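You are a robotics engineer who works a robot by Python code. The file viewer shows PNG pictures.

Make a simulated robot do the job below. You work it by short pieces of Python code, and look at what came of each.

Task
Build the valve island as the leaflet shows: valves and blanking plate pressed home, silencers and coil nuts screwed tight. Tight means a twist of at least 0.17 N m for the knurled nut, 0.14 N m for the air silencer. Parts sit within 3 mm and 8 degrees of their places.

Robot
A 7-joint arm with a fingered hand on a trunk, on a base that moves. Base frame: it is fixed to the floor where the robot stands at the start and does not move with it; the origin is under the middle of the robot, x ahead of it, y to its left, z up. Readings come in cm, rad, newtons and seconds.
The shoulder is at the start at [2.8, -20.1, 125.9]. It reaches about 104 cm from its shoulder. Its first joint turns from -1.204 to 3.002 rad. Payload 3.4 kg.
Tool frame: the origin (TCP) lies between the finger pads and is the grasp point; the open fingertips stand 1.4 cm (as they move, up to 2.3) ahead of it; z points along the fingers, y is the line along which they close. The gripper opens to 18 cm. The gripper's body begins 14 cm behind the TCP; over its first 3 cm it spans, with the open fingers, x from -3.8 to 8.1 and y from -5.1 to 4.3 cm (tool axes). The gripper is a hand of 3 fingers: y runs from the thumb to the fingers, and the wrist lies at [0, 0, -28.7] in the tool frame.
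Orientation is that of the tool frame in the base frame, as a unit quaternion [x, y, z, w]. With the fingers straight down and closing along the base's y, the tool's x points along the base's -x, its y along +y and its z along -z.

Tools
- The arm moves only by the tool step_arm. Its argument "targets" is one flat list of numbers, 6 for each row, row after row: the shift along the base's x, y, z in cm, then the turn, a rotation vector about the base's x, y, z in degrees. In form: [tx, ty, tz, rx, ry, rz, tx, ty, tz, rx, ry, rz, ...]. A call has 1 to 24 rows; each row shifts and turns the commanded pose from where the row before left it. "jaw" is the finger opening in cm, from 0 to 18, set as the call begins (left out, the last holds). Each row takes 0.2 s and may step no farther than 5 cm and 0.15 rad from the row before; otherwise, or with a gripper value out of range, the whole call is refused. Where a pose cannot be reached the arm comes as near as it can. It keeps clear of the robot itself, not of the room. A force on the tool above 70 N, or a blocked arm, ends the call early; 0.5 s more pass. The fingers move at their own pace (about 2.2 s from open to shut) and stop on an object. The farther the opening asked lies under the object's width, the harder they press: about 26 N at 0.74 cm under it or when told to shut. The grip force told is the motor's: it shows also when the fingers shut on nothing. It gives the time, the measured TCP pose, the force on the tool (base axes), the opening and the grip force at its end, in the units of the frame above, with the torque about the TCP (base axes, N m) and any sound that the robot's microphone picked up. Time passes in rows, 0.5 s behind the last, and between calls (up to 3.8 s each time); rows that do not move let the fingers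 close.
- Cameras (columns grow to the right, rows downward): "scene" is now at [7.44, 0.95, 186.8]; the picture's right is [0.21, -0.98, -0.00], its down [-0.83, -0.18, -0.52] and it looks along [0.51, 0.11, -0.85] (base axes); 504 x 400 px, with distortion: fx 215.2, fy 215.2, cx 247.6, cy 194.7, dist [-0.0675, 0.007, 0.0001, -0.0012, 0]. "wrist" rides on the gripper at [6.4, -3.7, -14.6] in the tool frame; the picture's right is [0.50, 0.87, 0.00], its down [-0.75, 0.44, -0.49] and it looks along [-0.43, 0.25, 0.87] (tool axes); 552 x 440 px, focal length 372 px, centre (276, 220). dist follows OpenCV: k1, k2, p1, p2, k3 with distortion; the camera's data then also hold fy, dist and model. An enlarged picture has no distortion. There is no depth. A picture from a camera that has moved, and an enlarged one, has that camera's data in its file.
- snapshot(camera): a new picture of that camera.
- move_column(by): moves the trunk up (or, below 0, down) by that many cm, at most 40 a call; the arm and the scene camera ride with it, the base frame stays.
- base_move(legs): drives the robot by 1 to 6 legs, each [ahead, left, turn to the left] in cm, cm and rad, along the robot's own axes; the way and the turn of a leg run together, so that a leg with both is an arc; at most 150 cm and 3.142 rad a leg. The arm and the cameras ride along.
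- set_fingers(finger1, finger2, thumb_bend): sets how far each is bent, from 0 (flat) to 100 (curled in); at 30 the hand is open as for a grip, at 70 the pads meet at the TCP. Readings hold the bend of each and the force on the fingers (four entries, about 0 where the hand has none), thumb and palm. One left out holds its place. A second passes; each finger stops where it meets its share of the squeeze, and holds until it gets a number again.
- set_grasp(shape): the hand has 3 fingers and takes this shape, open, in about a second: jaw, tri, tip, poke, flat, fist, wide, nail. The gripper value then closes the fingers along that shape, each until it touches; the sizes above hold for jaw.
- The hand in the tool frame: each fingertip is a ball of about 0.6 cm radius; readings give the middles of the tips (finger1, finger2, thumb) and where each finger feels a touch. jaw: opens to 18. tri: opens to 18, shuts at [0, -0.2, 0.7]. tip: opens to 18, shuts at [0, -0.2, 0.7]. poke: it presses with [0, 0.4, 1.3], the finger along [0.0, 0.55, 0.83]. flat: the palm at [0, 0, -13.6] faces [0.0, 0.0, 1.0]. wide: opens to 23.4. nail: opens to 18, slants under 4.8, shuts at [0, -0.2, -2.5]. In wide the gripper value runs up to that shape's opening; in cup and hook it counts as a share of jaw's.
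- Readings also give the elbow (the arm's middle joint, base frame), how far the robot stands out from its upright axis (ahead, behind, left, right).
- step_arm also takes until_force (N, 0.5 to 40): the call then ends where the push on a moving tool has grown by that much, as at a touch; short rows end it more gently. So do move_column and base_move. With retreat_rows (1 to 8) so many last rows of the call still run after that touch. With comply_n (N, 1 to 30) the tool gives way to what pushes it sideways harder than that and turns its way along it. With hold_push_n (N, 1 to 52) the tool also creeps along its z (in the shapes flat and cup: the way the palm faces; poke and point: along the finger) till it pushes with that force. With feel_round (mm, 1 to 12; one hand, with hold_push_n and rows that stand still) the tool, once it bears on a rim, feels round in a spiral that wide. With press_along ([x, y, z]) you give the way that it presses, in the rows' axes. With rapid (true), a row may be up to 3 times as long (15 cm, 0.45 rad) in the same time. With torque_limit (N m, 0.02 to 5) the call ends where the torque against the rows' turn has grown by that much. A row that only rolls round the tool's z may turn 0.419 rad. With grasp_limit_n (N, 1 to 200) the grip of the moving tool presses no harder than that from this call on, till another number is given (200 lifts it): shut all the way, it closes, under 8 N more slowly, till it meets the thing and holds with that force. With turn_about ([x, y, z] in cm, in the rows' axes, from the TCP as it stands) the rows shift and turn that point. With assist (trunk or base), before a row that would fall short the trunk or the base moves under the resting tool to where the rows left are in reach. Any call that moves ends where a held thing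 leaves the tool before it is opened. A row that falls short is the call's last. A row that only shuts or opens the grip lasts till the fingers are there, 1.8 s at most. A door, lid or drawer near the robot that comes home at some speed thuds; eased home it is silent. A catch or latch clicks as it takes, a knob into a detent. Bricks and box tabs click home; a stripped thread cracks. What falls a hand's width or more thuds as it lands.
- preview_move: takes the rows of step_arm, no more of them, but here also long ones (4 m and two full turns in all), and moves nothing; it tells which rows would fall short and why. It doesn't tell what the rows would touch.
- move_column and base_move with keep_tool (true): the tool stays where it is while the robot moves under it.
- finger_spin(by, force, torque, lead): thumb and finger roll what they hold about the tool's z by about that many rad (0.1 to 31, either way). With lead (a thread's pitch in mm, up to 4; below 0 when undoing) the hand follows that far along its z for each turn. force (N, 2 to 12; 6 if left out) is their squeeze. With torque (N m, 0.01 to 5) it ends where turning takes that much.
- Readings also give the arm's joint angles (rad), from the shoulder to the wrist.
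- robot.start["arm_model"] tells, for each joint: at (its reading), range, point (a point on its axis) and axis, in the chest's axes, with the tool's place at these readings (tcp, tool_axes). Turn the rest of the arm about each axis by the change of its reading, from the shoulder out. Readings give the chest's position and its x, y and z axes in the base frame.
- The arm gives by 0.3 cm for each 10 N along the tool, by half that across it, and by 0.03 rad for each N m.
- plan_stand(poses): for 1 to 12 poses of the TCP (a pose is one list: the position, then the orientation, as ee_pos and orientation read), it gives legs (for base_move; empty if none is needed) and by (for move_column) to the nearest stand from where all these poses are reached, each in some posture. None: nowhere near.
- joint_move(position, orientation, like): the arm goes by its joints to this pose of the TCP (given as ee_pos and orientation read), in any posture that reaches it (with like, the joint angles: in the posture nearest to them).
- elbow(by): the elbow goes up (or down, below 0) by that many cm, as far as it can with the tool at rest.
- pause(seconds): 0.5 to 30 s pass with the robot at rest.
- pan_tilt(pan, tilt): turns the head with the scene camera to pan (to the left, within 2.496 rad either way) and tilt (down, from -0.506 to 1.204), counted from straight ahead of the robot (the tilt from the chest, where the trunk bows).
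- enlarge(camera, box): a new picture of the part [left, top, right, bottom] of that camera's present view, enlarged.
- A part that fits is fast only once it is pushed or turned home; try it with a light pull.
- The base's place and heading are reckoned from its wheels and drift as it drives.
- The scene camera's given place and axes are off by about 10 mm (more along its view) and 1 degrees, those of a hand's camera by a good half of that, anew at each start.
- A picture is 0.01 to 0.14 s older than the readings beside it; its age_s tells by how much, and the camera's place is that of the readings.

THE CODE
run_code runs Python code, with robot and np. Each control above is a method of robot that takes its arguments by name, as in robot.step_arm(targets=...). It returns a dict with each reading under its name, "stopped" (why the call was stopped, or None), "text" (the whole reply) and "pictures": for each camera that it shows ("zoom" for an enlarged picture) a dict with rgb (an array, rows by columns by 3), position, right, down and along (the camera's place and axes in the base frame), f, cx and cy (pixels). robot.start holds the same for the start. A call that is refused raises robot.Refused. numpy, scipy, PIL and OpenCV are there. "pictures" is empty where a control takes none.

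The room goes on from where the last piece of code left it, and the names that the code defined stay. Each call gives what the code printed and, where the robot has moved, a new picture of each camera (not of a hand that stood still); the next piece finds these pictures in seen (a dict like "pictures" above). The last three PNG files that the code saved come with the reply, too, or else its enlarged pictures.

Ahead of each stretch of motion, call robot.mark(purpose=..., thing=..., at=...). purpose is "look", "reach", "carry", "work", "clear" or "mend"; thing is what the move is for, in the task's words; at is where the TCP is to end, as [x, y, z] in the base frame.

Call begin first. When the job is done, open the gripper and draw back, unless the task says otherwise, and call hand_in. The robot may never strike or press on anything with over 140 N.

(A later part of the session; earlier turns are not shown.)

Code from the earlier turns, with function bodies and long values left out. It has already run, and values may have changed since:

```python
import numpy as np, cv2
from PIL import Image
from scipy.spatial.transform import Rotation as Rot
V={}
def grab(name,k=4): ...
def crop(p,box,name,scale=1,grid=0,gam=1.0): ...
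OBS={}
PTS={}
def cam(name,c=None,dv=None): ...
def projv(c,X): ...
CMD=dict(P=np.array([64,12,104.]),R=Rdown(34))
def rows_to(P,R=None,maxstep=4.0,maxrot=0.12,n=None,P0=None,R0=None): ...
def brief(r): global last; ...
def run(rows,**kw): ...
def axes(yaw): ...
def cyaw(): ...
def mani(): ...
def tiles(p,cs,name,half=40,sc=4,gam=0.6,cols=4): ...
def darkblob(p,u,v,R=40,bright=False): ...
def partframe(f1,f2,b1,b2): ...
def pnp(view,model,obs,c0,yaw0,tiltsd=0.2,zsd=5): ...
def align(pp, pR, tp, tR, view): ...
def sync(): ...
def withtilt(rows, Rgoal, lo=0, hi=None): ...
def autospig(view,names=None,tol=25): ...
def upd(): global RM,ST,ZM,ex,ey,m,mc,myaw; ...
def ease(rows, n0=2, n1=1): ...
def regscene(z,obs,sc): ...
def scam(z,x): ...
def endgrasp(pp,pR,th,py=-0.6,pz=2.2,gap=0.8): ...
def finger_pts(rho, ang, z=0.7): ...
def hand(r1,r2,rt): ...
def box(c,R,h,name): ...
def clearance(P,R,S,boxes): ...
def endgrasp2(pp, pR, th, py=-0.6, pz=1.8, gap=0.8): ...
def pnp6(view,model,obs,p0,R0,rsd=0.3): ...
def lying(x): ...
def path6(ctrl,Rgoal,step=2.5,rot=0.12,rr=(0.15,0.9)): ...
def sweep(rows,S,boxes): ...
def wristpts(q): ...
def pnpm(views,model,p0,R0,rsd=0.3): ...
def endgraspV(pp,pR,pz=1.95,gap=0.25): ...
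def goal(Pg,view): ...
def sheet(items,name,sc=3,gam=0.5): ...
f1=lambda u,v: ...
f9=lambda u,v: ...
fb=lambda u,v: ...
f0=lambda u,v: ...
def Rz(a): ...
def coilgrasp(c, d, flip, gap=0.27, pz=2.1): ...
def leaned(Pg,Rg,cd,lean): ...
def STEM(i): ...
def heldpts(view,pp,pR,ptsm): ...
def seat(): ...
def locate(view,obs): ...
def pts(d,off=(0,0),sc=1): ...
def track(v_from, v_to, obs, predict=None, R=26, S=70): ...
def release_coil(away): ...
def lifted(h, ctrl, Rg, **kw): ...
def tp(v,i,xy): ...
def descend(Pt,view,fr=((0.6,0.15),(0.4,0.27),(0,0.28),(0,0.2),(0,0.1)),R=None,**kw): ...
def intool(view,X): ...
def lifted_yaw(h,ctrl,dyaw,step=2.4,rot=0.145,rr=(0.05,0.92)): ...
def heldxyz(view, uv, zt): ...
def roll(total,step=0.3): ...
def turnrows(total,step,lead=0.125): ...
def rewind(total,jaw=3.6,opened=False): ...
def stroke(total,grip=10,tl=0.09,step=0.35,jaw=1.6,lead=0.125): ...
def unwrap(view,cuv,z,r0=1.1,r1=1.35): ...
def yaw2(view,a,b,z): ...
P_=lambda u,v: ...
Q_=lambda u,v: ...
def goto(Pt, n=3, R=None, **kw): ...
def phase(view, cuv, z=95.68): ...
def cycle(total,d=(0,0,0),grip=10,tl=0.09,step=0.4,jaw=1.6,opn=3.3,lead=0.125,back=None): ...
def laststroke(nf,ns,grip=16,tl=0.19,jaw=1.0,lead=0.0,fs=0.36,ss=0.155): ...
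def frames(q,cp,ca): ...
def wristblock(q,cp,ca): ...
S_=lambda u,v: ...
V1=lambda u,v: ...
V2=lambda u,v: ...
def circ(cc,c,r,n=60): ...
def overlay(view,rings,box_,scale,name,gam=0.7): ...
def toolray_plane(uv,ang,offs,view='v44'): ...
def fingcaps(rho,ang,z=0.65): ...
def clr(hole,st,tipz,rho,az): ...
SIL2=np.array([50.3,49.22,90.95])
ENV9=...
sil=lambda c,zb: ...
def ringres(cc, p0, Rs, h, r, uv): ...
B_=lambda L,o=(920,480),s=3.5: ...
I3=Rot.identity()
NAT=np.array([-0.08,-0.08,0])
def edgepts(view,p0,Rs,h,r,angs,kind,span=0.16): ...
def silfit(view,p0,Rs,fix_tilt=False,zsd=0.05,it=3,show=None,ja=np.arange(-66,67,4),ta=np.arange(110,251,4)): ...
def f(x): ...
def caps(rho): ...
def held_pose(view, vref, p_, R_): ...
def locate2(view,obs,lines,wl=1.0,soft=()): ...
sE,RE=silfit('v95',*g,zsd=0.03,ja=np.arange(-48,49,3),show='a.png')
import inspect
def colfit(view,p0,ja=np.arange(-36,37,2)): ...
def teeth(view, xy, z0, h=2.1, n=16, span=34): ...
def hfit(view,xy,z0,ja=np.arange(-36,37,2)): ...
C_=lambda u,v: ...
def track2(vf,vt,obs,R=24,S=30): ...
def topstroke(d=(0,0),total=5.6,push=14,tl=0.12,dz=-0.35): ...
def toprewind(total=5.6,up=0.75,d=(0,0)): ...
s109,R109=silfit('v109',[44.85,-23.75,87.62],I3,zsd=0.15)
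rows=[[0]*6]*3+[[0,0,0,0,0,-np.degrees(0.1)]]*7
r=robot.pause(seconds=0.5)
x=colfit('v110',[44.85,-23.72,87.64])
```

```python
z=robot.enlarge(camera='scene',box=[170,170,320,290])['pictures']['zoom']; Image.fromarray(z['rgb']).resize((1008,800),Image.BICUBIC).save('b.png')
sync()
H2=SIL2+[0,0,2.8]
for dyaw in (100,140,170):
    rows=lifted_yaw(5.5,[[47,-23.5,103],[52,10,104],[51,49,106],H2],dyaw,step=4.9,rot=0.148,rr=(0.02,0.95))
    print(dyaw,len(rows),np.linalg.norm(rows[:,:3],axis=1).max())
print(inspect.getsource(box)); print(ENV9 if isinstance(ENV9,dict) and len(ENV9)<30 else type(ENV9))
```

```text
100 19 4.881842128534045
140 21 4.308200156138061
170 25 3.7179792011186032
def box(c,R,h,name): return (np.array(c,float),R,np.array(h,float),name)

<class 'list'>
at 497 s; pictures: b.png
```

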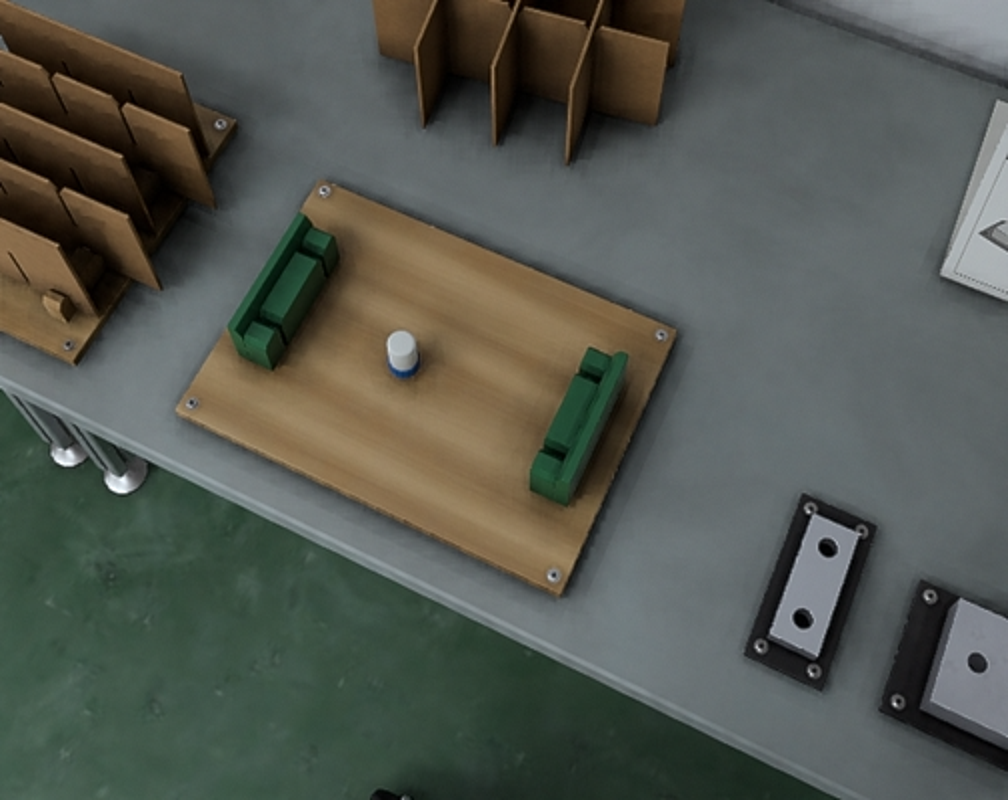

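```python
rows=np.vstack([np.zeros((1,6)),lifted_yaw(5.5,[[48,-23.5,102],[54,10,103],[51,49,105],H2],150,step=4.9,rot=0.148,rr=(0.02,0.95))])
print(len(rows)); P=CMD['P']+np.cumsum(rows[:,:3],0); print(np.round(np.c_[P,cyaw()+np.cumsum(rows[:,5])],1))
print(robot.preview_move(targets=[float(x) for x in rows.ravel()])['text'])
print([b[3] for b in ENV9])
big=np.array([[0,0,8,0,0,0],np.r_[H2-CMD['P'],0,0,150],[0,0,-8,0,0,0],[0,0,8,0,0,0],[2,-25,0,0,0,80],[45.57-52.3,2.62-24.2,-2,0,0,78],[0,0,-7,0,0,0]])
print(robot.preview_move(targets=[float(x) for x in big.ravel()])['text'])
```

```text
23
[[ 45.  -23.7  92.1  -2.5]
 [ 45.  -23.7  94.   -2.5]
 [ 45.  -23.7  97.6  -2.5]
 [ 46.7 -20.6  99.6   3.2]
 [ 47.7 -16.7 100.4  11.6]
 [ 48.5 -12.8 100.9  20. ]
 [ 49.1  -8.8 101.3  28.4]
 [ 49.6  -4.8 101.7  36.7]
 [ 50.   -0.8 101.9  45.1]
 [ 50.4   3.2 102.1  53.5]
 [ 50.7   7.2 102.3  61.9]
 [ 50.9  11.2 102.3  70.3]
 [ 51.1  15.3 102.3  78.7]
 [ 51.3  19.3 102.3  87.1]
 [ 51.3  23.3 102.2  95.5]
 [ 51.4  27.4 102.  103.9]
 [ 51.4  31.4 101.6 112.2]
 [ 51.3  35.4 101.1 120.6]
 [ 51.2  39.4 100.4 129. ]
 [ 51.   43.3  99.3 137.4]
 [ 50.7  46.9  97.6 145.8]
 [ 50.4  48.4  95.1 146.9]
 [ 50.3  49.2  93.8 147.5]]
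every row is in reach
fingertips at the last pose, as now bent (base frame): [[51.1, 48.0, 93.2], [48.9, 49.1, 93.3], [51.0, 50.5, 93.3]]
['manifold', 'blank', 'holder', 'bstem', 'bblock', 'rstem', 'rblock', 'coil1', 'coil2', 'coil4', 'nut1', 'nut2', 'nut3', 'yellow', 'greenR', 'greenL']
every row is in reach
fingertips at the last pose, as now bent (base frame): [[45.2, 4.2, 92.2], [46.7, 2.3, 92.3], [44.3, 1.8, 92.3]]
at 497 s; pictures: scene, wrist
```

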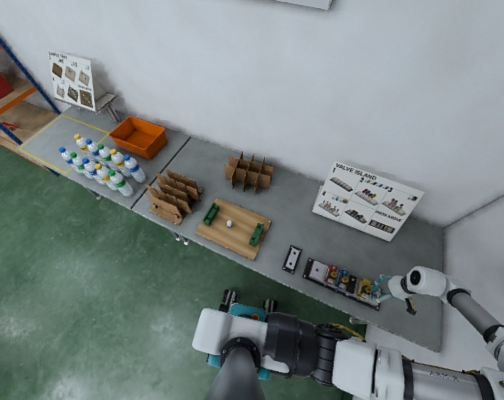

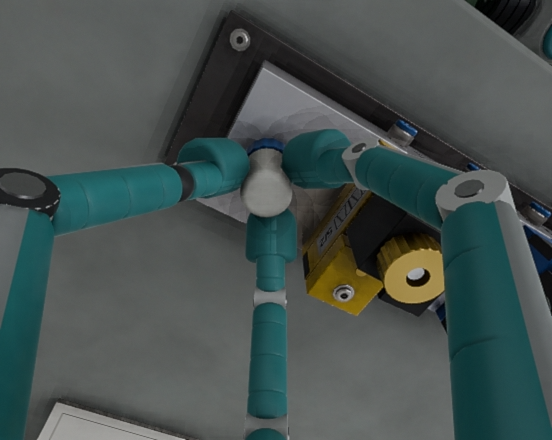

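```python
robot.mark(purpose='reach',thing='air silencer',at=[50.3,49.2,90.7])
r=run(rows,jaw=4.0)
print(r['elbow'])
grab('v111'); crop(V['v111'],(500,100,1900,1300),'a.png',0.8,gam=0.7)
```

```text
t 504.8 pos [50.24, 49.19, 93.81] yaw 147.1 tilt [-0.1  -0.33] F [0.6, -0.4, -0.7] M [0.01, 0.01, 0.0] gap 4.11 grip 0.0
   tips [[2.32, 1.3, 0.67], [-2.33, 1.27, 0.71], [-0.07, -2.59, 0.74]] ff [0.0, 0.1, 0.0, 0.0, 0.0, 0.0] q [1.517, 0.021, -1.573, 1.363, -1.649, 1.557, 0.539]
   >> joints allow a turn about the tool's z of: [2.443, -3.491]
[52.19, 13.83, 123.88]
at 505 s; pictures: scene, wrist, a.png
```

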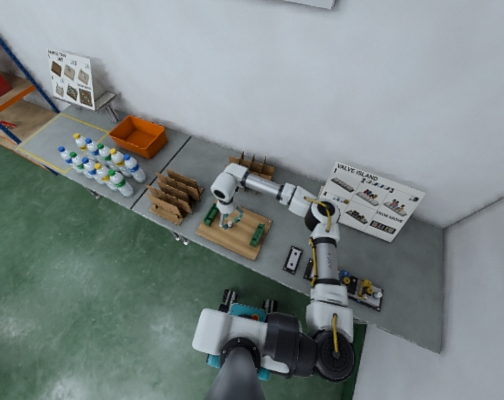

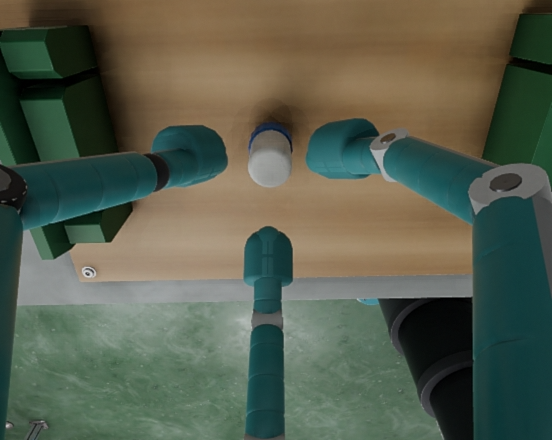

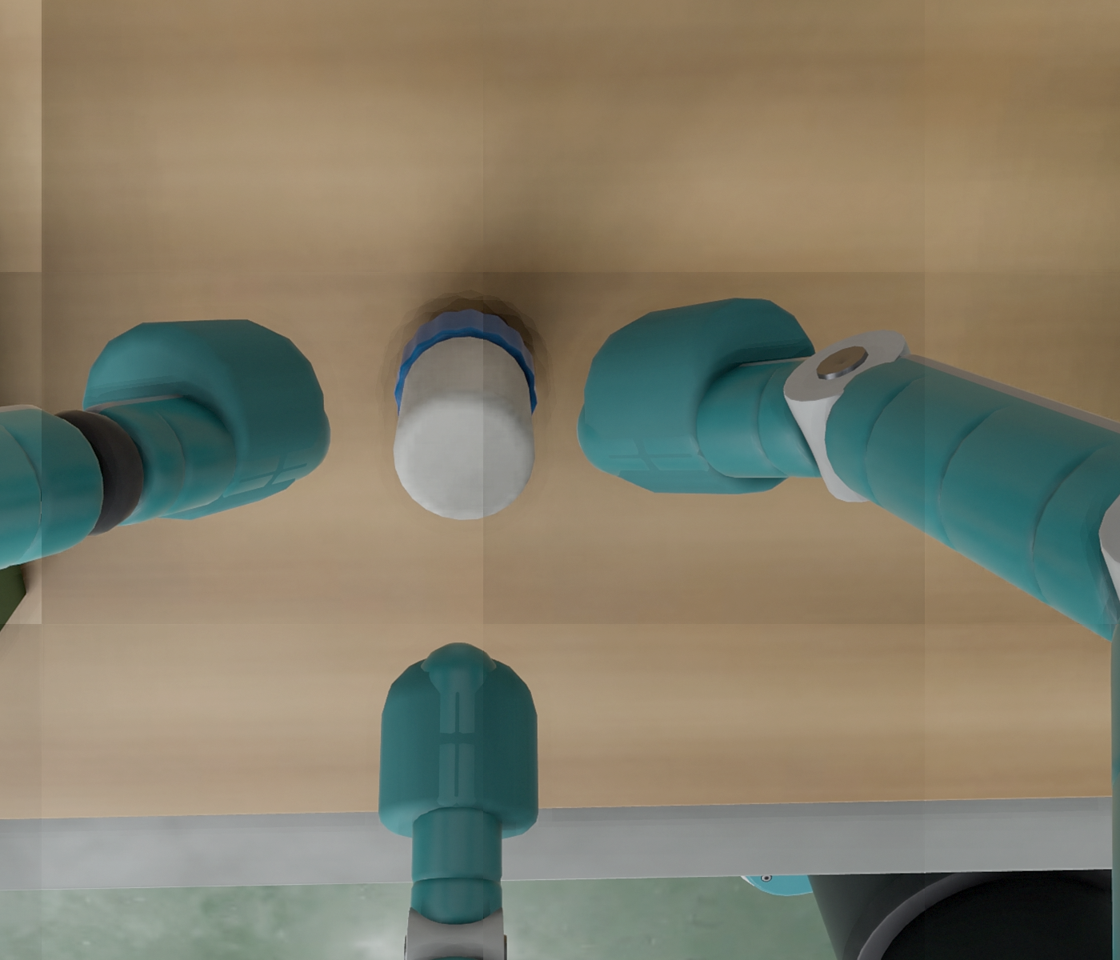

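```python
s2,R2=silfit('v111',[50.4,49.1,86.2],I3,zsd=0.3,show='b.png')
s2b,_=silfit('v111',[50.4,49.1,86.2],I3,zsd=0.3,fix_tilt=True)
print(s2b-V['v111']['P'], intool('v95',sE+RE.apply([0,0,3.9])), CMD['P'])
```

```text
stub end [50.031 49.142 86.253] axis tilt [-0.679  0.112] n 34 22 rms 0.0021 sd [0.008 0.007 0.14 ] [0.2  0.82]
stub end [50.035 49.143 86.369] axis tilt [-0. -0.] n 34 22 rms 0.0024 sd [0.006 0.002 0.016] [0. 0.]
[-0.205 -0.047 -7.441] [0.127 0.192 0.648] [50.3  49.22 93.75]
at 505 s; pictures: b.png
```

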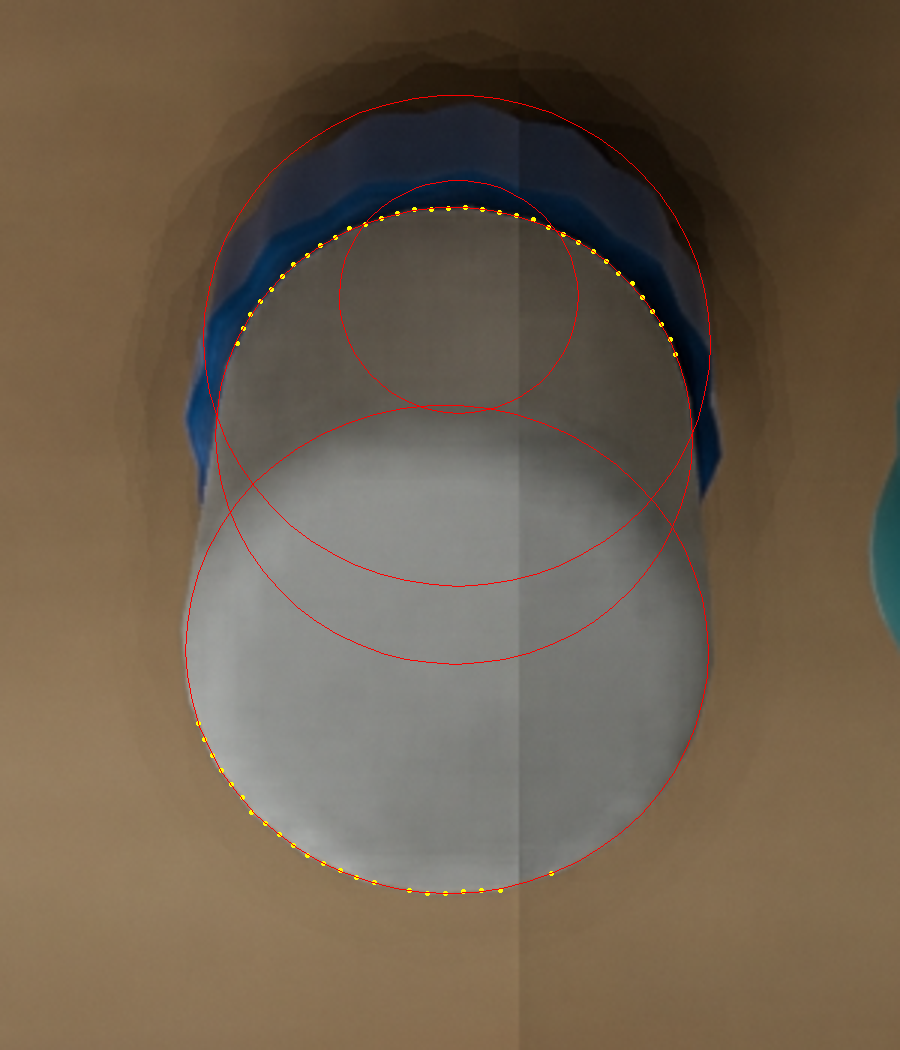

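```python
Pg=np.r_[50.02,49.14,86.28+4.78-0.25]+CMD['R'].apply(NAT)
r=descend(Pg,'v111',until_force=4)
grab('v112'); crop(V['v112'],(700,300,1500,1100),'a.png',1,gam=0.7)
s2,R2=silfit('v112',[50.02,49.14,86.28],I3,zsd=0.3,fix_tilt=True); print(intool('v112',s2+[0,0,3.9]))
```

```text
t 506.9 pos [49.85, 49.4, 90.9] yaw 147.0 tilt [-0.07 -0.22] F [-0.6, -0.1, 0.3] M [-0.02, -0.03, 0.01] gap 4.11 grip 0.0
   tips [[2.32, 1.3, 0.67], [-2.33, 1.27, 0.71], [-0.07, -2.59, 0.74]] ff [0.0, 0.0, 0.0, 0.0, 0.1, 0.0] q [1.478, 0.016, -1.6, 1.354, -1.681, 1.518, 0.539]
   >> joints allow a turn about the tool's z of: [2.443, -3.491]
stub end [50.195 49.241 86.215] axis tilt [-0.  0.] n 34 32 rms 0.0023 sd [0.005 0.002 0.011] [0. 0.]
[ 0.375 -0.058  0.786]
at 507 s; pictures: scene, wrist, a.png
```

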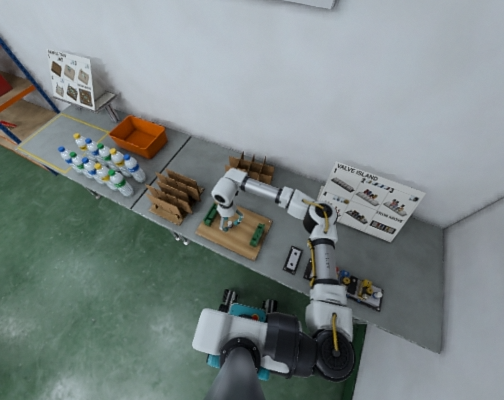

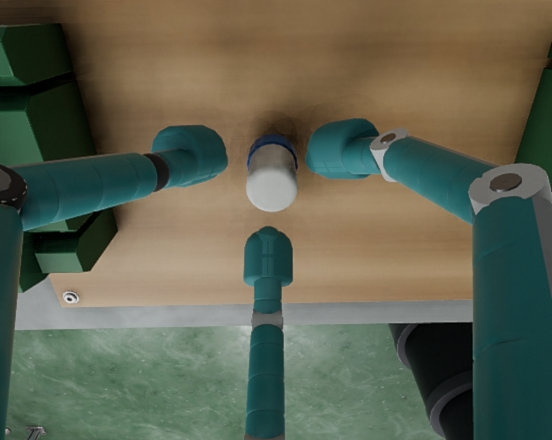

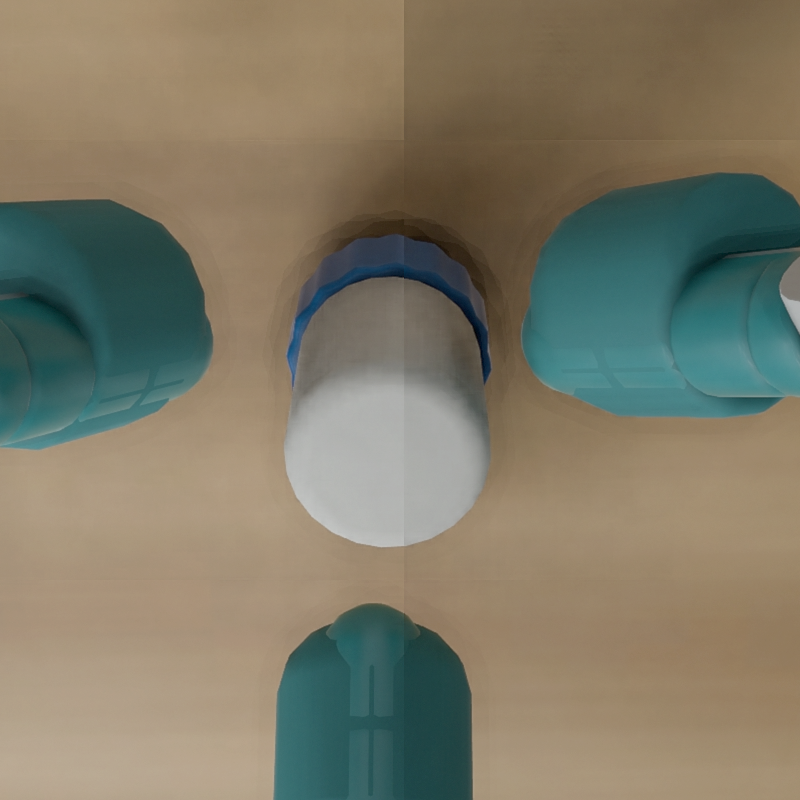

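```python
rows=np.vstack([[0.26,-0.04,0,0,0,0],np.zeros((4,6))])
r=run(rows,jaw=1.3,grasp_limit_n=4)
if not r['stopped']: r=run(np.zeros((1,6)),jaw=1.3,grasp_limit_n=9)
grab('v113'); crop(V['v113'],(700,300,1500,1100),'a.png',1,gam=0.7)
s3,R3=silfit('v113',[50.15,49.2,86.22],I3,zsd=0.08,ja=np.arange(-48,49,3)); print(intool('v113',s3+R3.apply([0,0,3.9])))
```

```text
t 508.3 pos [50.26, 49.27, 91.06] yaw 147.0 tilt [-0.07 -0.22] F [-0.2, 0.7, -0.5] M [0.04, 0.0, -0.03] gap 2.04 grip 2.9
   tips [[1.28, 0.71, 0.69], [-1.42, 0.79, 0.71], [-0.01, -1.5, 0.66]] ff [2.9, 2.7, 0.0, 0.0, 2.4, 0.0] q [1.478, 0.017, -1.6, 1.347, -1.681, 1.518, 0.531]
   >> mean force: [0.02, -0.1, -0.2]
   >> touch: [[0.89, 0.53, 0.64], [-0.98, 0.67, 0.7], [0.03, -1.06, 0.68]]
   >> joints allow a turn about the tool's z of: [2.443, -3.491]
t 508.7 pos [50.25, 49.27, 91.06] yaw 147.0 tilt [-0.07 -0.22] F [-0.7, -0.3, -0.2] M [0.0, 0.03, 0.0] gap 1.9 grip 6.0
   tips [[1.28, 0.71, 0.69], [-1.26, 0.78, 0.68], [-0.01, -1.5, 0.66]] ff [5.1, 5.1, 0.0, 0.1, 4.8, 0.0] q [1.478, 0.017, -1.6, 1.347, -1.681, 1.518, 0.531]
   >> mean force: [-0.41, -0.04, -0.17]
   >> touch: [[0.87, 0.51, 0.71], [-1.03, 0.57, 0.7], [-0.13, -1.13, 0.69]]
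   >> joints allow a turn about the tool's z of: [2.443, -3.491]
stub end [50.231 49.243 86.212] axis tilt [-1.449  1.747] n 30 32 rms 0.0023 sd [0.006 0.011 0.076] [0.2  0.65]
[-0.15  -0.016  0.951]
at 509 s; pictures: scene, wrist, a.png
```

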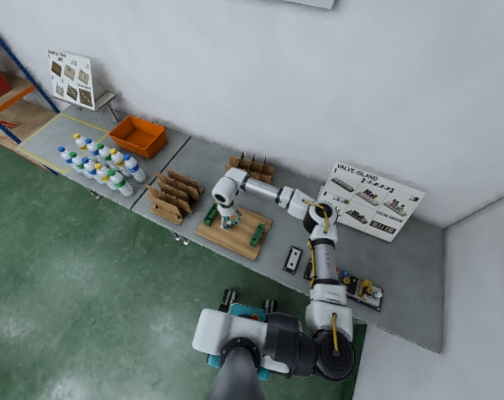

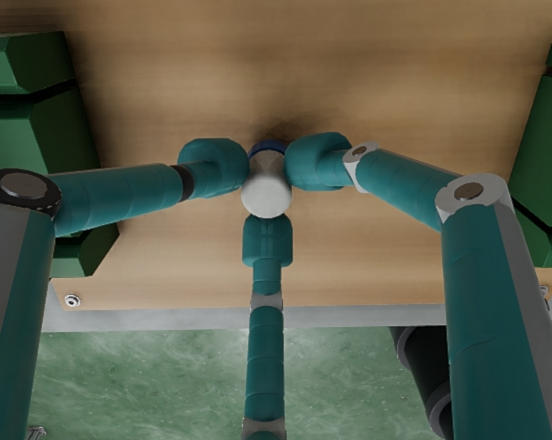

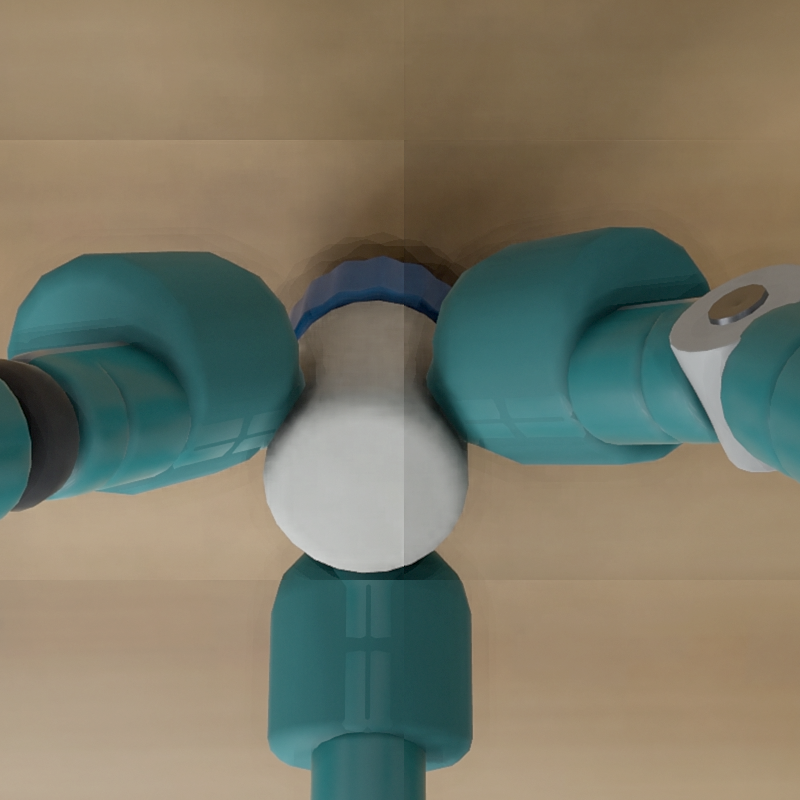

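```python
HL=PTS['holeL'].copy()
dR=Rz(303-147.0) if True else None
try: dR.as_matrix()
except Exception as e: print(e)
print(np.degrees(dR.as_rotvec()))
Pt,Rt=align(s3,R3,HL+[0,0,0.8],dR,'v113'); print(Pt,np.degrees(Rt.as_matrix()[:2,2]))
rows=lifted(5.0,[[50.4,47,100.5],[50,25,100.5],[46,5,101],Pt],Rt,step=4.5,rot=0.148,rr=(0.0,0.92))
print(len(rows)); P=CMD['P']+np.cumsum(rows[:,:3],0); print(np.round(np.c_[P,cyaw()+np.cumsum(rows[:,5])],1))
if len(rows)<=24: print(robot.preview_move(targets=[float(x) for x in rows.ravel()])['text'])
```

```text
[  0.   0. 156.]
[45.557  2.761 93.889] [ 0.576 -1.932]
23
[[ 50.3  49.2  92.5 147.5]
 [ 50.3  49.2  95.7 147.5]
 [ 50.3  47.5  97.3 155.6]
 [ 50.3  45.2  98.1 163.8]
 [ 50.2  42.9  98.7 172. ]
 [ 50.   40.6  99.  180.2]
 [ 49.9  38.2  99.3 188.3]
 [ 49.7  35.9  99.6 196.5]
 [ 49.6  33.5  99.7 204.7]
 [ 49.4  31.1  99.8 212.8]
 [ 49.2  28.7  99.9 221. ]
 [ 48.9  26.4  99.9 229.2]
 [ 48.7  24.   99.9 237.3]
 [ 48.4  21.6  99.8 245.5]
 [ 48.1  19.3  99.7 253.7]
 [ 47.8  16.9  99.5 261.8]
 [ 47.5  14.6  99.3 270. ]
 [ 47.2  12.2  98.9 278.2]
 [ 46.8   9.9  98.4 286.4]
 [ 46.4   7.7  97.8 294.5]
 [ 46.1   5.5  96.8 302.7]
 [ 45.7   3.7  94.9 303.2]
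 [ 45.6   2.8  93.9 303.5]]
every row is in reach
fingertips at the last pose, as now bent (base frame): [[45.3, 4.2, 93.3], [46.9, 2.1, 93.4], [44.2, 1.9, 93.4]]
at 509 s; pictures: scene, wrist
```

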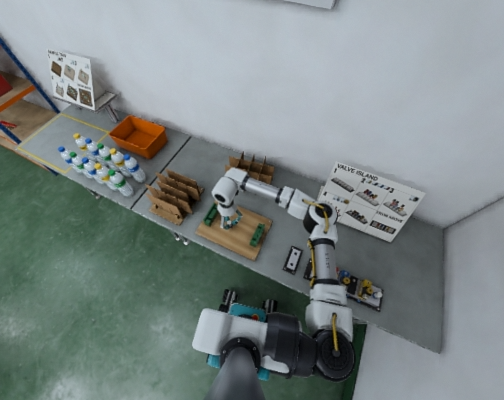

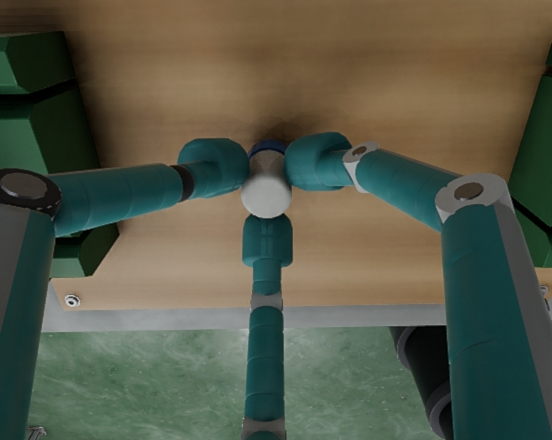

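```python
robot.mark(purpose='carry',thing='air silencer',at=[45.56,2.7,93.0])
r=run(rows)
grab('v114'); crop(V['v114'],(0,0,2208,1760),'a.png',0.6,gam=0.7)
cc=cam('v114')
for k in ('cLF','cLB','scLF','holeL','Rstem','Rscrew','Rbtn','Rb2','Rf2','Rm2','R0b2','R0f2','h1','h2'): print(k,np.round(projv(cc,PTS[k])[0],0))
```

```text
t 513.9 pos [45.48, 2.91, 93.87] yaw -57.1 tilt [ 0.64 -2.18] F [0.4, -0.1, 0.0] M [0.02, 0.0, -0.02] gap 1.88 grip 5.7
   tips [[1.28, 0.71, 0.69], [-1.26, 0.78, 0.68], [-0.01, -1.5, 0.66]] ff [5.5, 5.7, 0.1, 0.0, 5.2, 0.0] q [1.414, 1.325, -1.484, 2.29, -1.693, 1.564, -2.56]
   >> touch: [[0.98, 0.55, 0.64], [-0.89, 0.46, 0.64], [-0.12, -1.13, 0.72]]
   >> joints allow a turn about the tool's z of: [5.585, -0.349]
cLF [1101.  269.]
cLB [1330.  775.]
scLF [1203.  164.]
holeL [1071.  614.]
Rstem [482. 981.]
Rscrew [ 749. 1089.]
Rbtn [687. 994.]
Rb2 [ 890. 1091.]
Rf2 [585. 575.]
Rm2 [758. 898.]
R0b2 [929. 928.]
R0f2 [657. 499.]
h1 [1888.   42.]
h2 [1963.  462.]
at 514 s; pictures: scene, wrist, a.png
```

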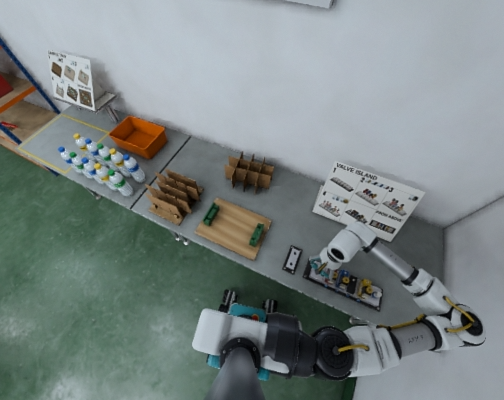

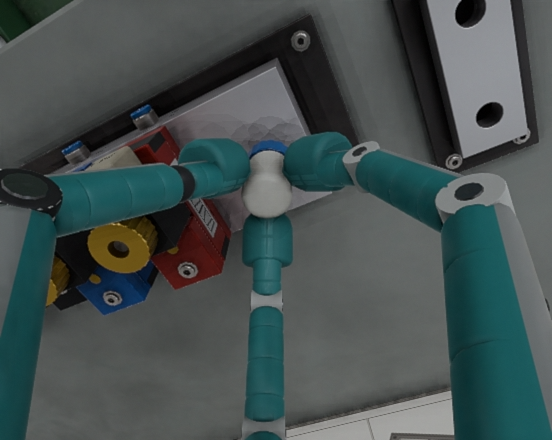

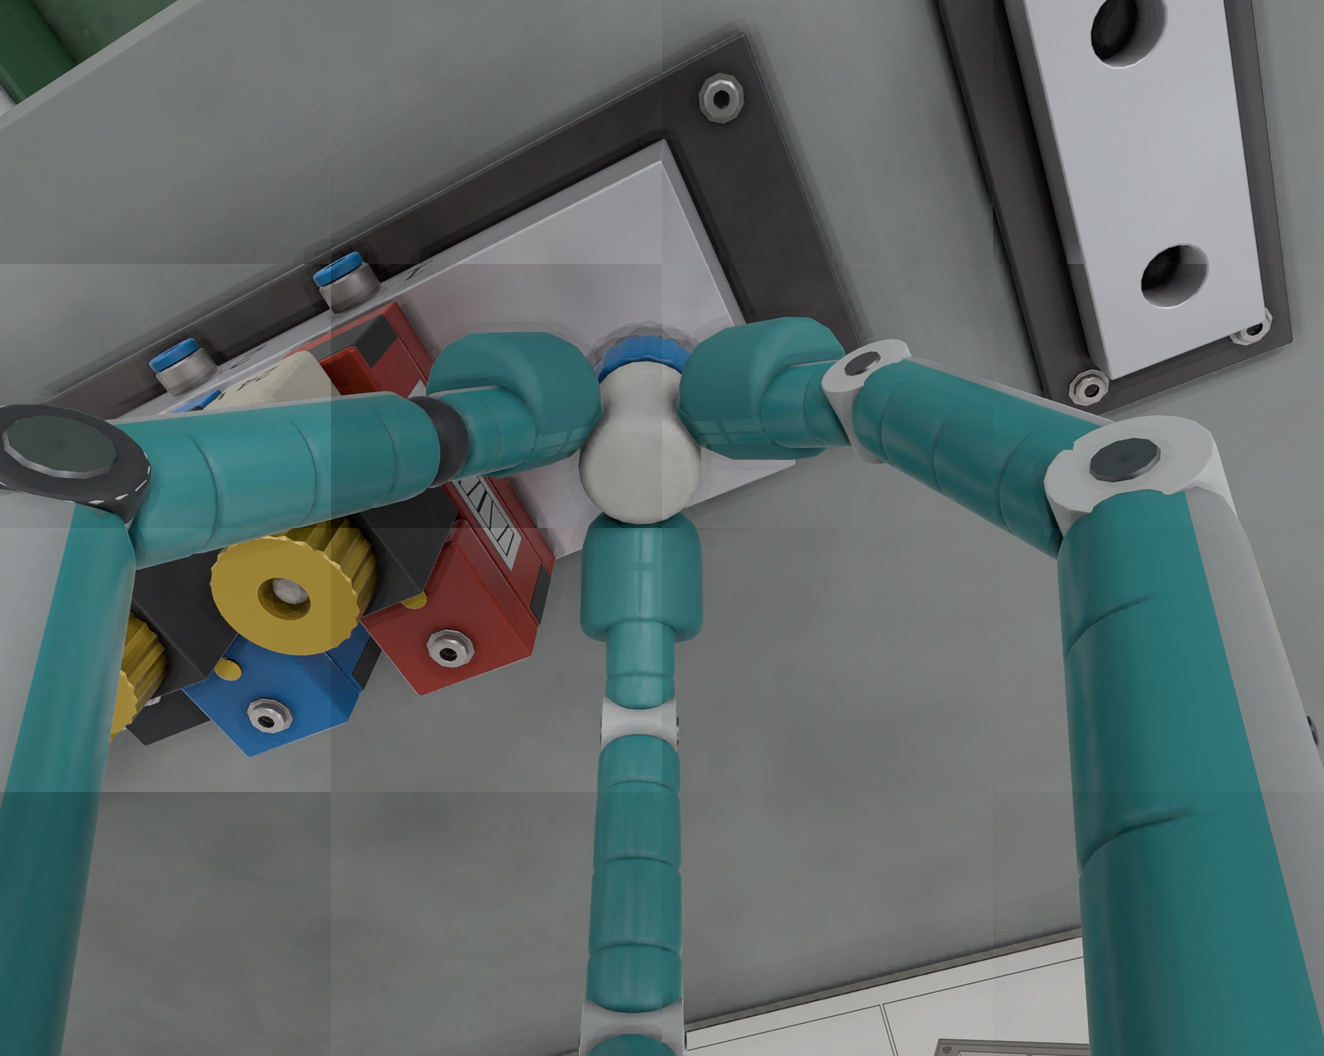

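```python
ks=['cLF','scLF','cLB','Rscrew','Rb2','Rb1','Bscrew','Bb1','Rstem','h2']
cc=cam('v114'); im=Image.new('RGB',(5*320,2*320)); ORG={}
for i,k in enumerate(ks):
    u,v=np.round(projv(cc,PTS[k])[0]).astype(int); h=80 if k=='h2' else 40; ORG[k]=(u-h,v-h,320/(2*h))
    t=Image.fromarray((255*(V['v114']['rgb'][v-h:v+h,u-h:u+h]/255.)**0.7).astype(np.uint8)).resize((320,320),Image.BICUBIC); im.paste(t,(i%5*320,i//5*320))
im.save('a.png'); print(ORG)
```

```text
{'cLF': (np.int64(1061), np.int64(229), 4.0), 'scLF': (np.int64(1163), np.int64(124), 4.0), 'cLB': (np.int64(1290), np.int64(735), 4.0), 'Rscrew': (np.int64(709), np.int64(1049), 4.0), 'Rb2': (np.int64(850), np.int64(1051), 4.0), 'Rb1': (np.int64(662), np.int64(1120), 4.0), 'Bscrew': (np.int64(402), np.int64(1165), 4.0), 'Bb1': (np.int64(373), np.int64(1225), 4.0), 'Rstem': (np.int64(442), np.int64(941), 4.0), 'h2': (np.int64(1883), np.int64(382), 2.0)}
at 514 s; pictures: a.png
```

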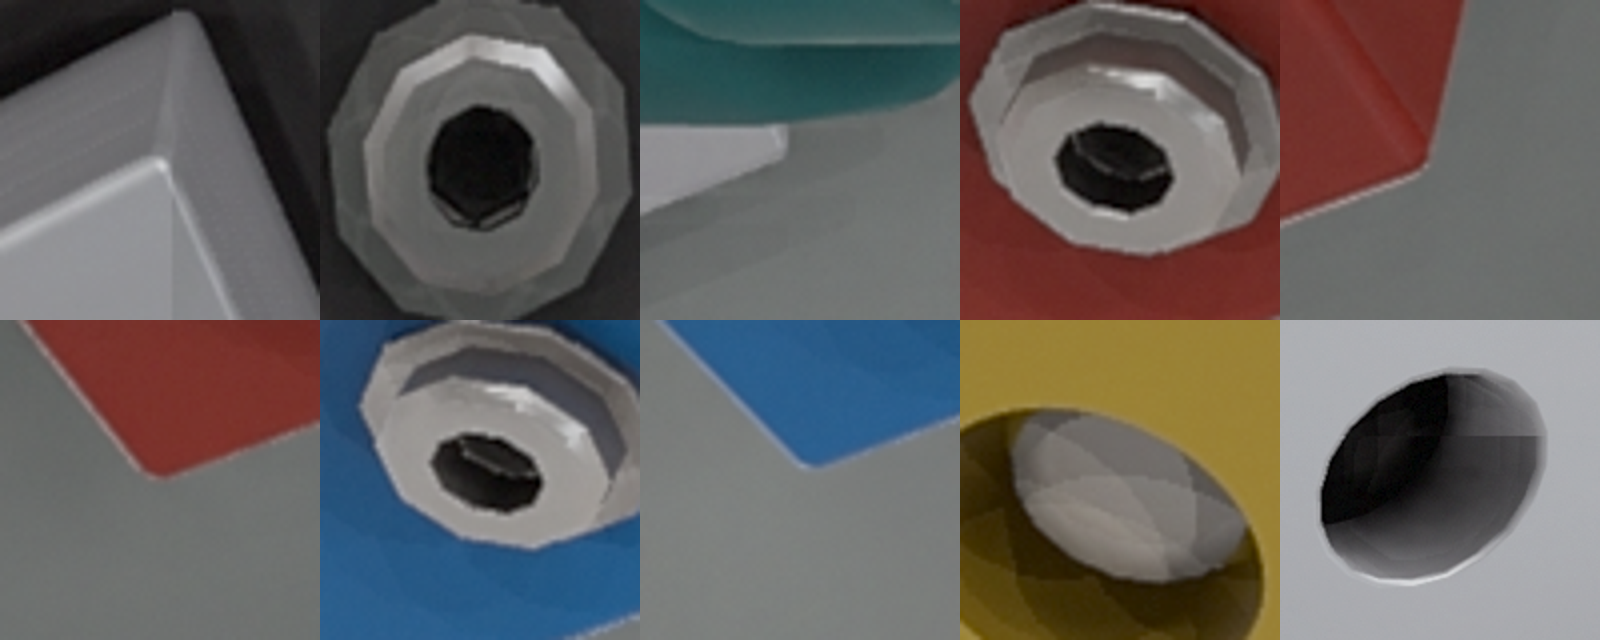

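```python
px={'cLF':(162,158),'scLF':(483,168),'cLB':(790,156),'Rscrew':(1114,168),'Rb2':(1429,168),'Rb1':(157,483),'Bscrew':(486,473),'Bb1':(810,473),'h2':(1433,477)}
ob={k:(ORG[k][0]+(u%320)/ORG[k][2]-0.5,ORG[k][1]+(v%320)/ORG[k][2]-0.5) for k,(u,v) in px.items()}
OBS['v114']=ob; locate2('v114',ob,[],soft=('h','B'))
p4,R4=held_pose('v114','v113',s3,R3); print(p4,np.degrees(R4.apply([0,0,1.])[:2]))
s4,R4=silfit('v114',p4,R4,zsd=0.06,ja=np.arange(-48,49,3)); print('to hole',HL-s4)
```

```text
dv [-0.  -0.4  0.9] [ 0.002  0.018 -0.007] {'cLF': [-1.1, 1.3], 'scLF': [-1.2, -1.2], 'cLB': [1.3, 1.7], 'Rscrew': [0.3, -1.1], 'Rb2': [1.8, -1.4], 'Rb1': [-0.5, -0.4], 'Bscrew': [-2.8, 2.1], 'Bb1': [-3.5, 2.7], 'h2': [3.0, 3.5]} []
[45.554  2.746 89.019] [0.092 0.164]
stub end [45.654  2.748 88.988] axis tilt [-0.358  1.759] n 30 34 rms 0.0055 sd [0.008 0.012 0.071] [0.37 0.52]
to hole [-0.082 -0.126 -0.432]
at 514 s; pictures: none, as the robot has not moved
```

```python
s4,R4=silfit('v114',p4,held_pose('v114','v113',s3,R3)[1],zsd=0.06,ja=np.arange(-48,49,3),show='a.png')
_=silfit('v113',s3,R3,zsd=0.06,ja=np.arange(-48,49,3),show='b.png')
```

```text
stub end [45.654  2.748 88.988] axis tilt [-0.358  1.759] n 30 34 rms 0.0055 sd [0.008 0.012 0.071] [0.37 0.52]
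stub end [50.23  49.237 86.2  ] axis tilt [-1.518  1.856] n 29 32 rms 0.0032 sd [0.006 0.011 0.06 ] [0.19 0.52]
at 514 s; pictures: a.png, b.png
```

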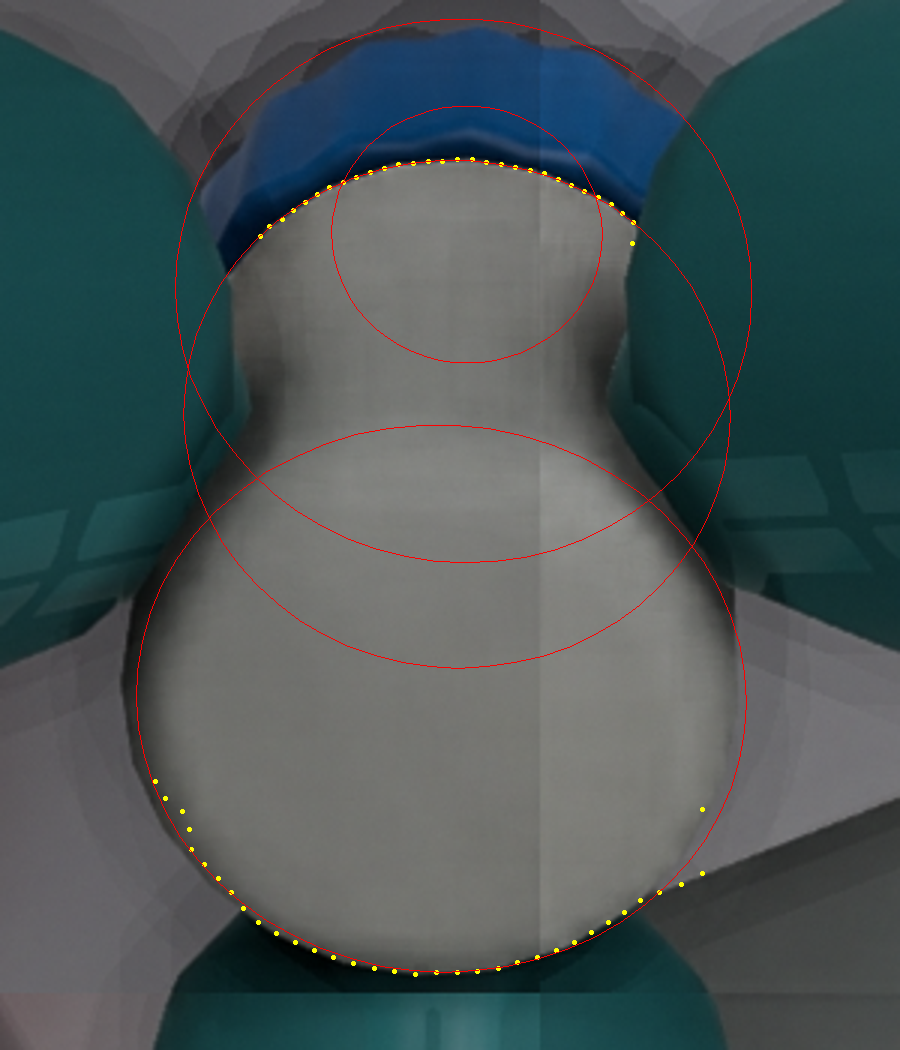

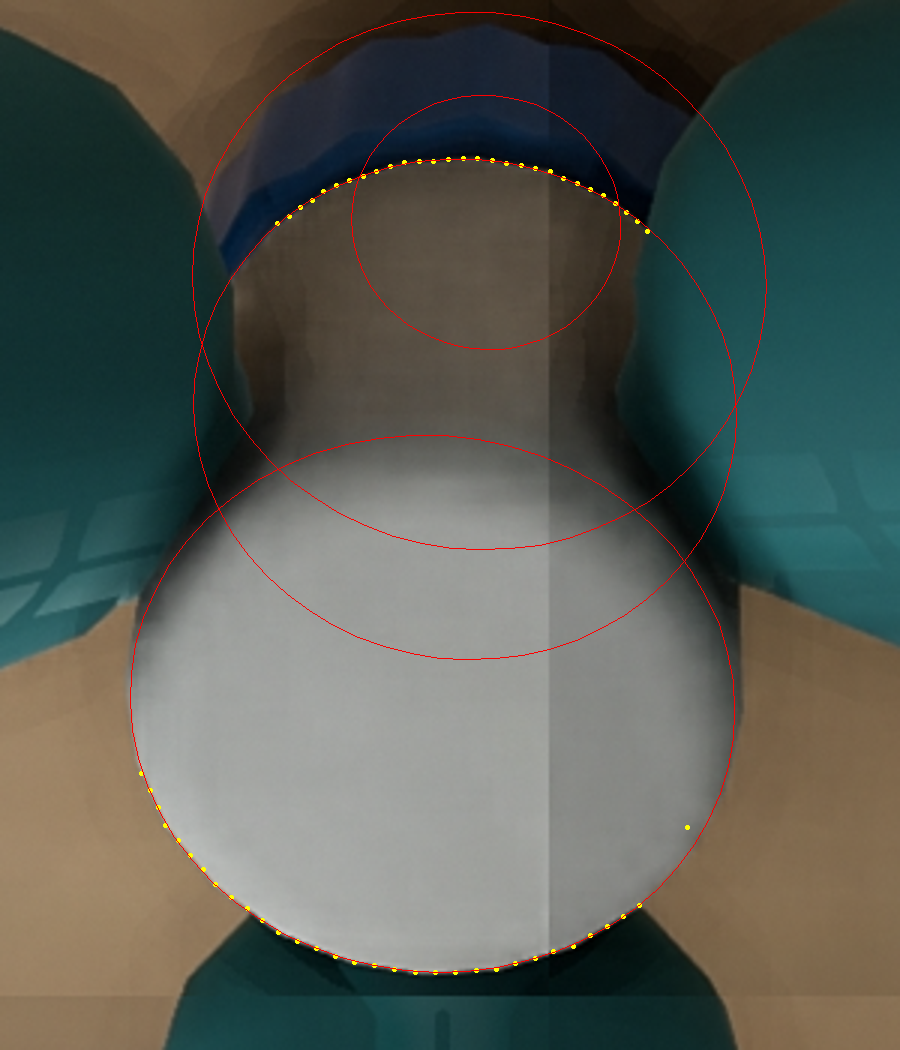

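```python
p4=np.array([45.61,2.73,89.0]); R4=held_pose('v114','v113',s3,R3)[1]; R4=Rot.from_rotvec([-np.radians(0.6),0,0])*R4
print(np.degrees(R4.apply([0,0,1.])[:2]))
Pt=CMD['P']+np.r_[HL[:2]-p4[:2],-0.25]
r=run(rows_to(Pt,n=2),until_force=3)
grab('v115'); ob=track2('v114','v115',{k:v for k,v in OBS['v114'].items() if k not in('h2','cLB')}); OBS['v115']=ob; locate2('v115',ob,[],soft=('h','B'))
p5,R5=held_pose('v115','v114',p4,R4); print('stub',p5,np.degrees(R5.apply([0,0,1.])[:2]),'to hole',HL-p5)
```

```text
[0.092 0.764]
t 514.7 pos [45.42, 2.75, 93.81] yaw -57.1 tilt [ 0.54 -2.12] F [-0.1, -0.1, 0.2] M [0.03, -0.01, 0.0] gap 1.87 grip 6.3
   tips [[1.2, 0.73, 0.66], [-1.41, 0.68, 0.69], [-0.01, -1.5, 0.66]] ff [5.3, 5.6, 0.0, 0.1, 5.1, 0.1] q [1.41, 1.328, -1.485, 2.29, -1.696, 1.562, -2.56]
   >> touch: [[0.89, 0.57, 0.73], [-0.98, 0.64, 0.74], [-0.07, -1.01, 0.7]]
   >> joints allow a turn about the tool's z of: [5.585, -0.349]
dv [-1.5  1.3  1.6] [-0.015  0.024 -0.195] {'cLF': [-0.8, 1.8], 'scLF': [-0.2, -0.9], 'Rscrew': [0.3, -0.8], 'Rb2': [2.0, -1.0], 'Rb1': [-0.6, -0.3], 'Bscrew': [-2.5, 2.1], 'Bb1': [-3.1, 2.4]} []
stub [45.517  2.573 88.751] [0.288 0.795] to hole [ 0.056  0.049 -0.195]
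at 515 s; pictures: scene, wrist, 2337_zoom.png, 2338_zoom.png, 2339_zoom.png
```

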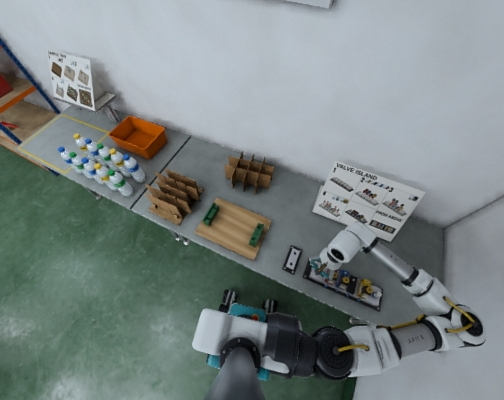

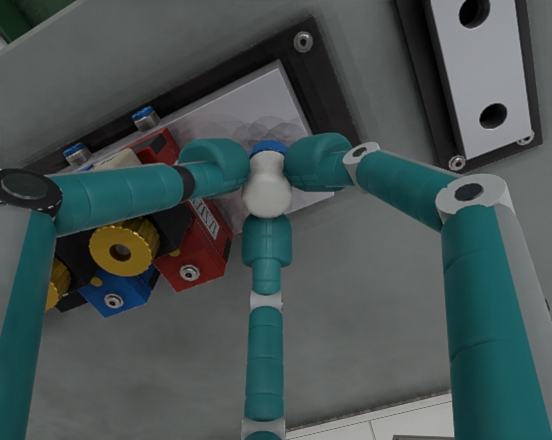

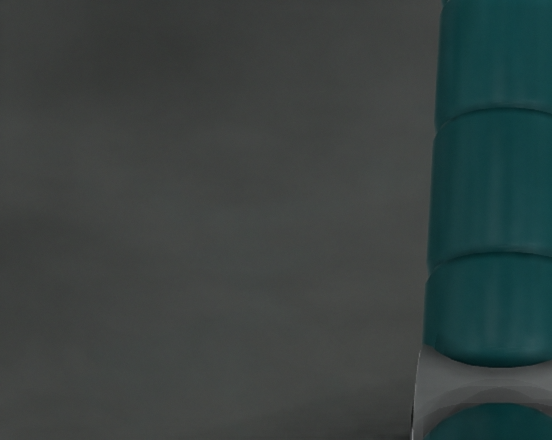

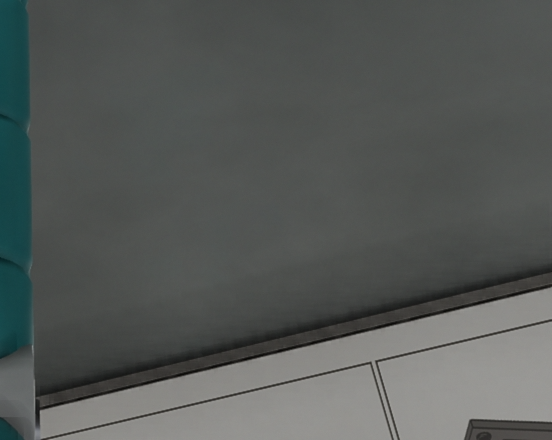

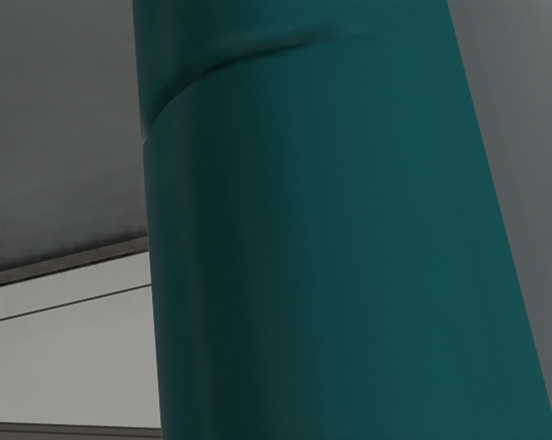

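```python
rows=np.vstack([[0.03,0.025,-0.1,0,0,0],np.tile([0,0,-0.15,0,0,0],(7,1))])
r=run(rows,until_force=3)
grab('v116'); ob=track2('v114','v116',{k:v for k,v in OBS['v114'].items() if k not in('h2','cLB')}); OBS['v116']=ob; locate2('v116',ob,[],soft=('h','B'))
p6,R6=held_pose('v116','v114',p4,R4); print('stub',p6,np.degrees(R6.apply([0,0,1.])[:2]),'to hole',HL-p6)
s6,R6b=silfit('v116',p6,R6,zsd=0.08,ja=np.arange(-48,49,3))
crop(V['v116'],(500,100,1700,1200),'a.png',0.9,gam=0.7)
```

```text
t 517.0 pos [45.51, 2.56, 92.99] yaw -57.1 tilt [ 0.54 -2.12] F [1.0, 0.2, 0.8] M [0.01, -0.02, 0.02] gap 1.92 grip 8.1
   tips [[1.2, 0.73, 0.66], [-1.42, 0.79, 0.71], [-0.04, -1.37, 0.64]] ff [7.5, 7.7, 0.0, 0.0, 6.7, 0.1] q [1.395, 1.33, -1.492, 2.288, -1.714, 1.546, -2.564]
   >> touch: [[0.9, 0.61, 0.67], [-1.02, 0.67, 0.74], [-0.09, -1.06, 0.69]]
   >> joints allow a turn about the tool's z of: [5.585, -0.349]
   >> stopped in row 8: the force on the tool changed by as much as was asked; the commanded pose now lies on the row's line, as far along as the tool got
   stopped: stopped in row 8: the force on the tool changed by as much as was asked; the commanded pose now lies on the row's line, as far along as the tool got
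dv [-1.3  1.4  2.1] [ 0.003  0.047 -0.119] {'cLF': [-0.4, 1.5], 'scLF': [-0.3, -1.0], 'Rscrew': [0.1, -0.7], 'Rb2': [1.9, -0.9], 'Rb1': [-0.6, 0.3], 'Bscrew': [-3.4, 2.9]} []
stub [45.624  2.408 88.007] [0.295 0.783] to hole [-0.052  0.215  0.549]
stub end [45.561  2.597 87.877] axis tilt [ 1.76  -0.641] n 29 36 rms 0.006 sd [0.01  0.014 0.193] [1.01 1.56]
at 517 s; pictures: scene, wrist, a.png
```

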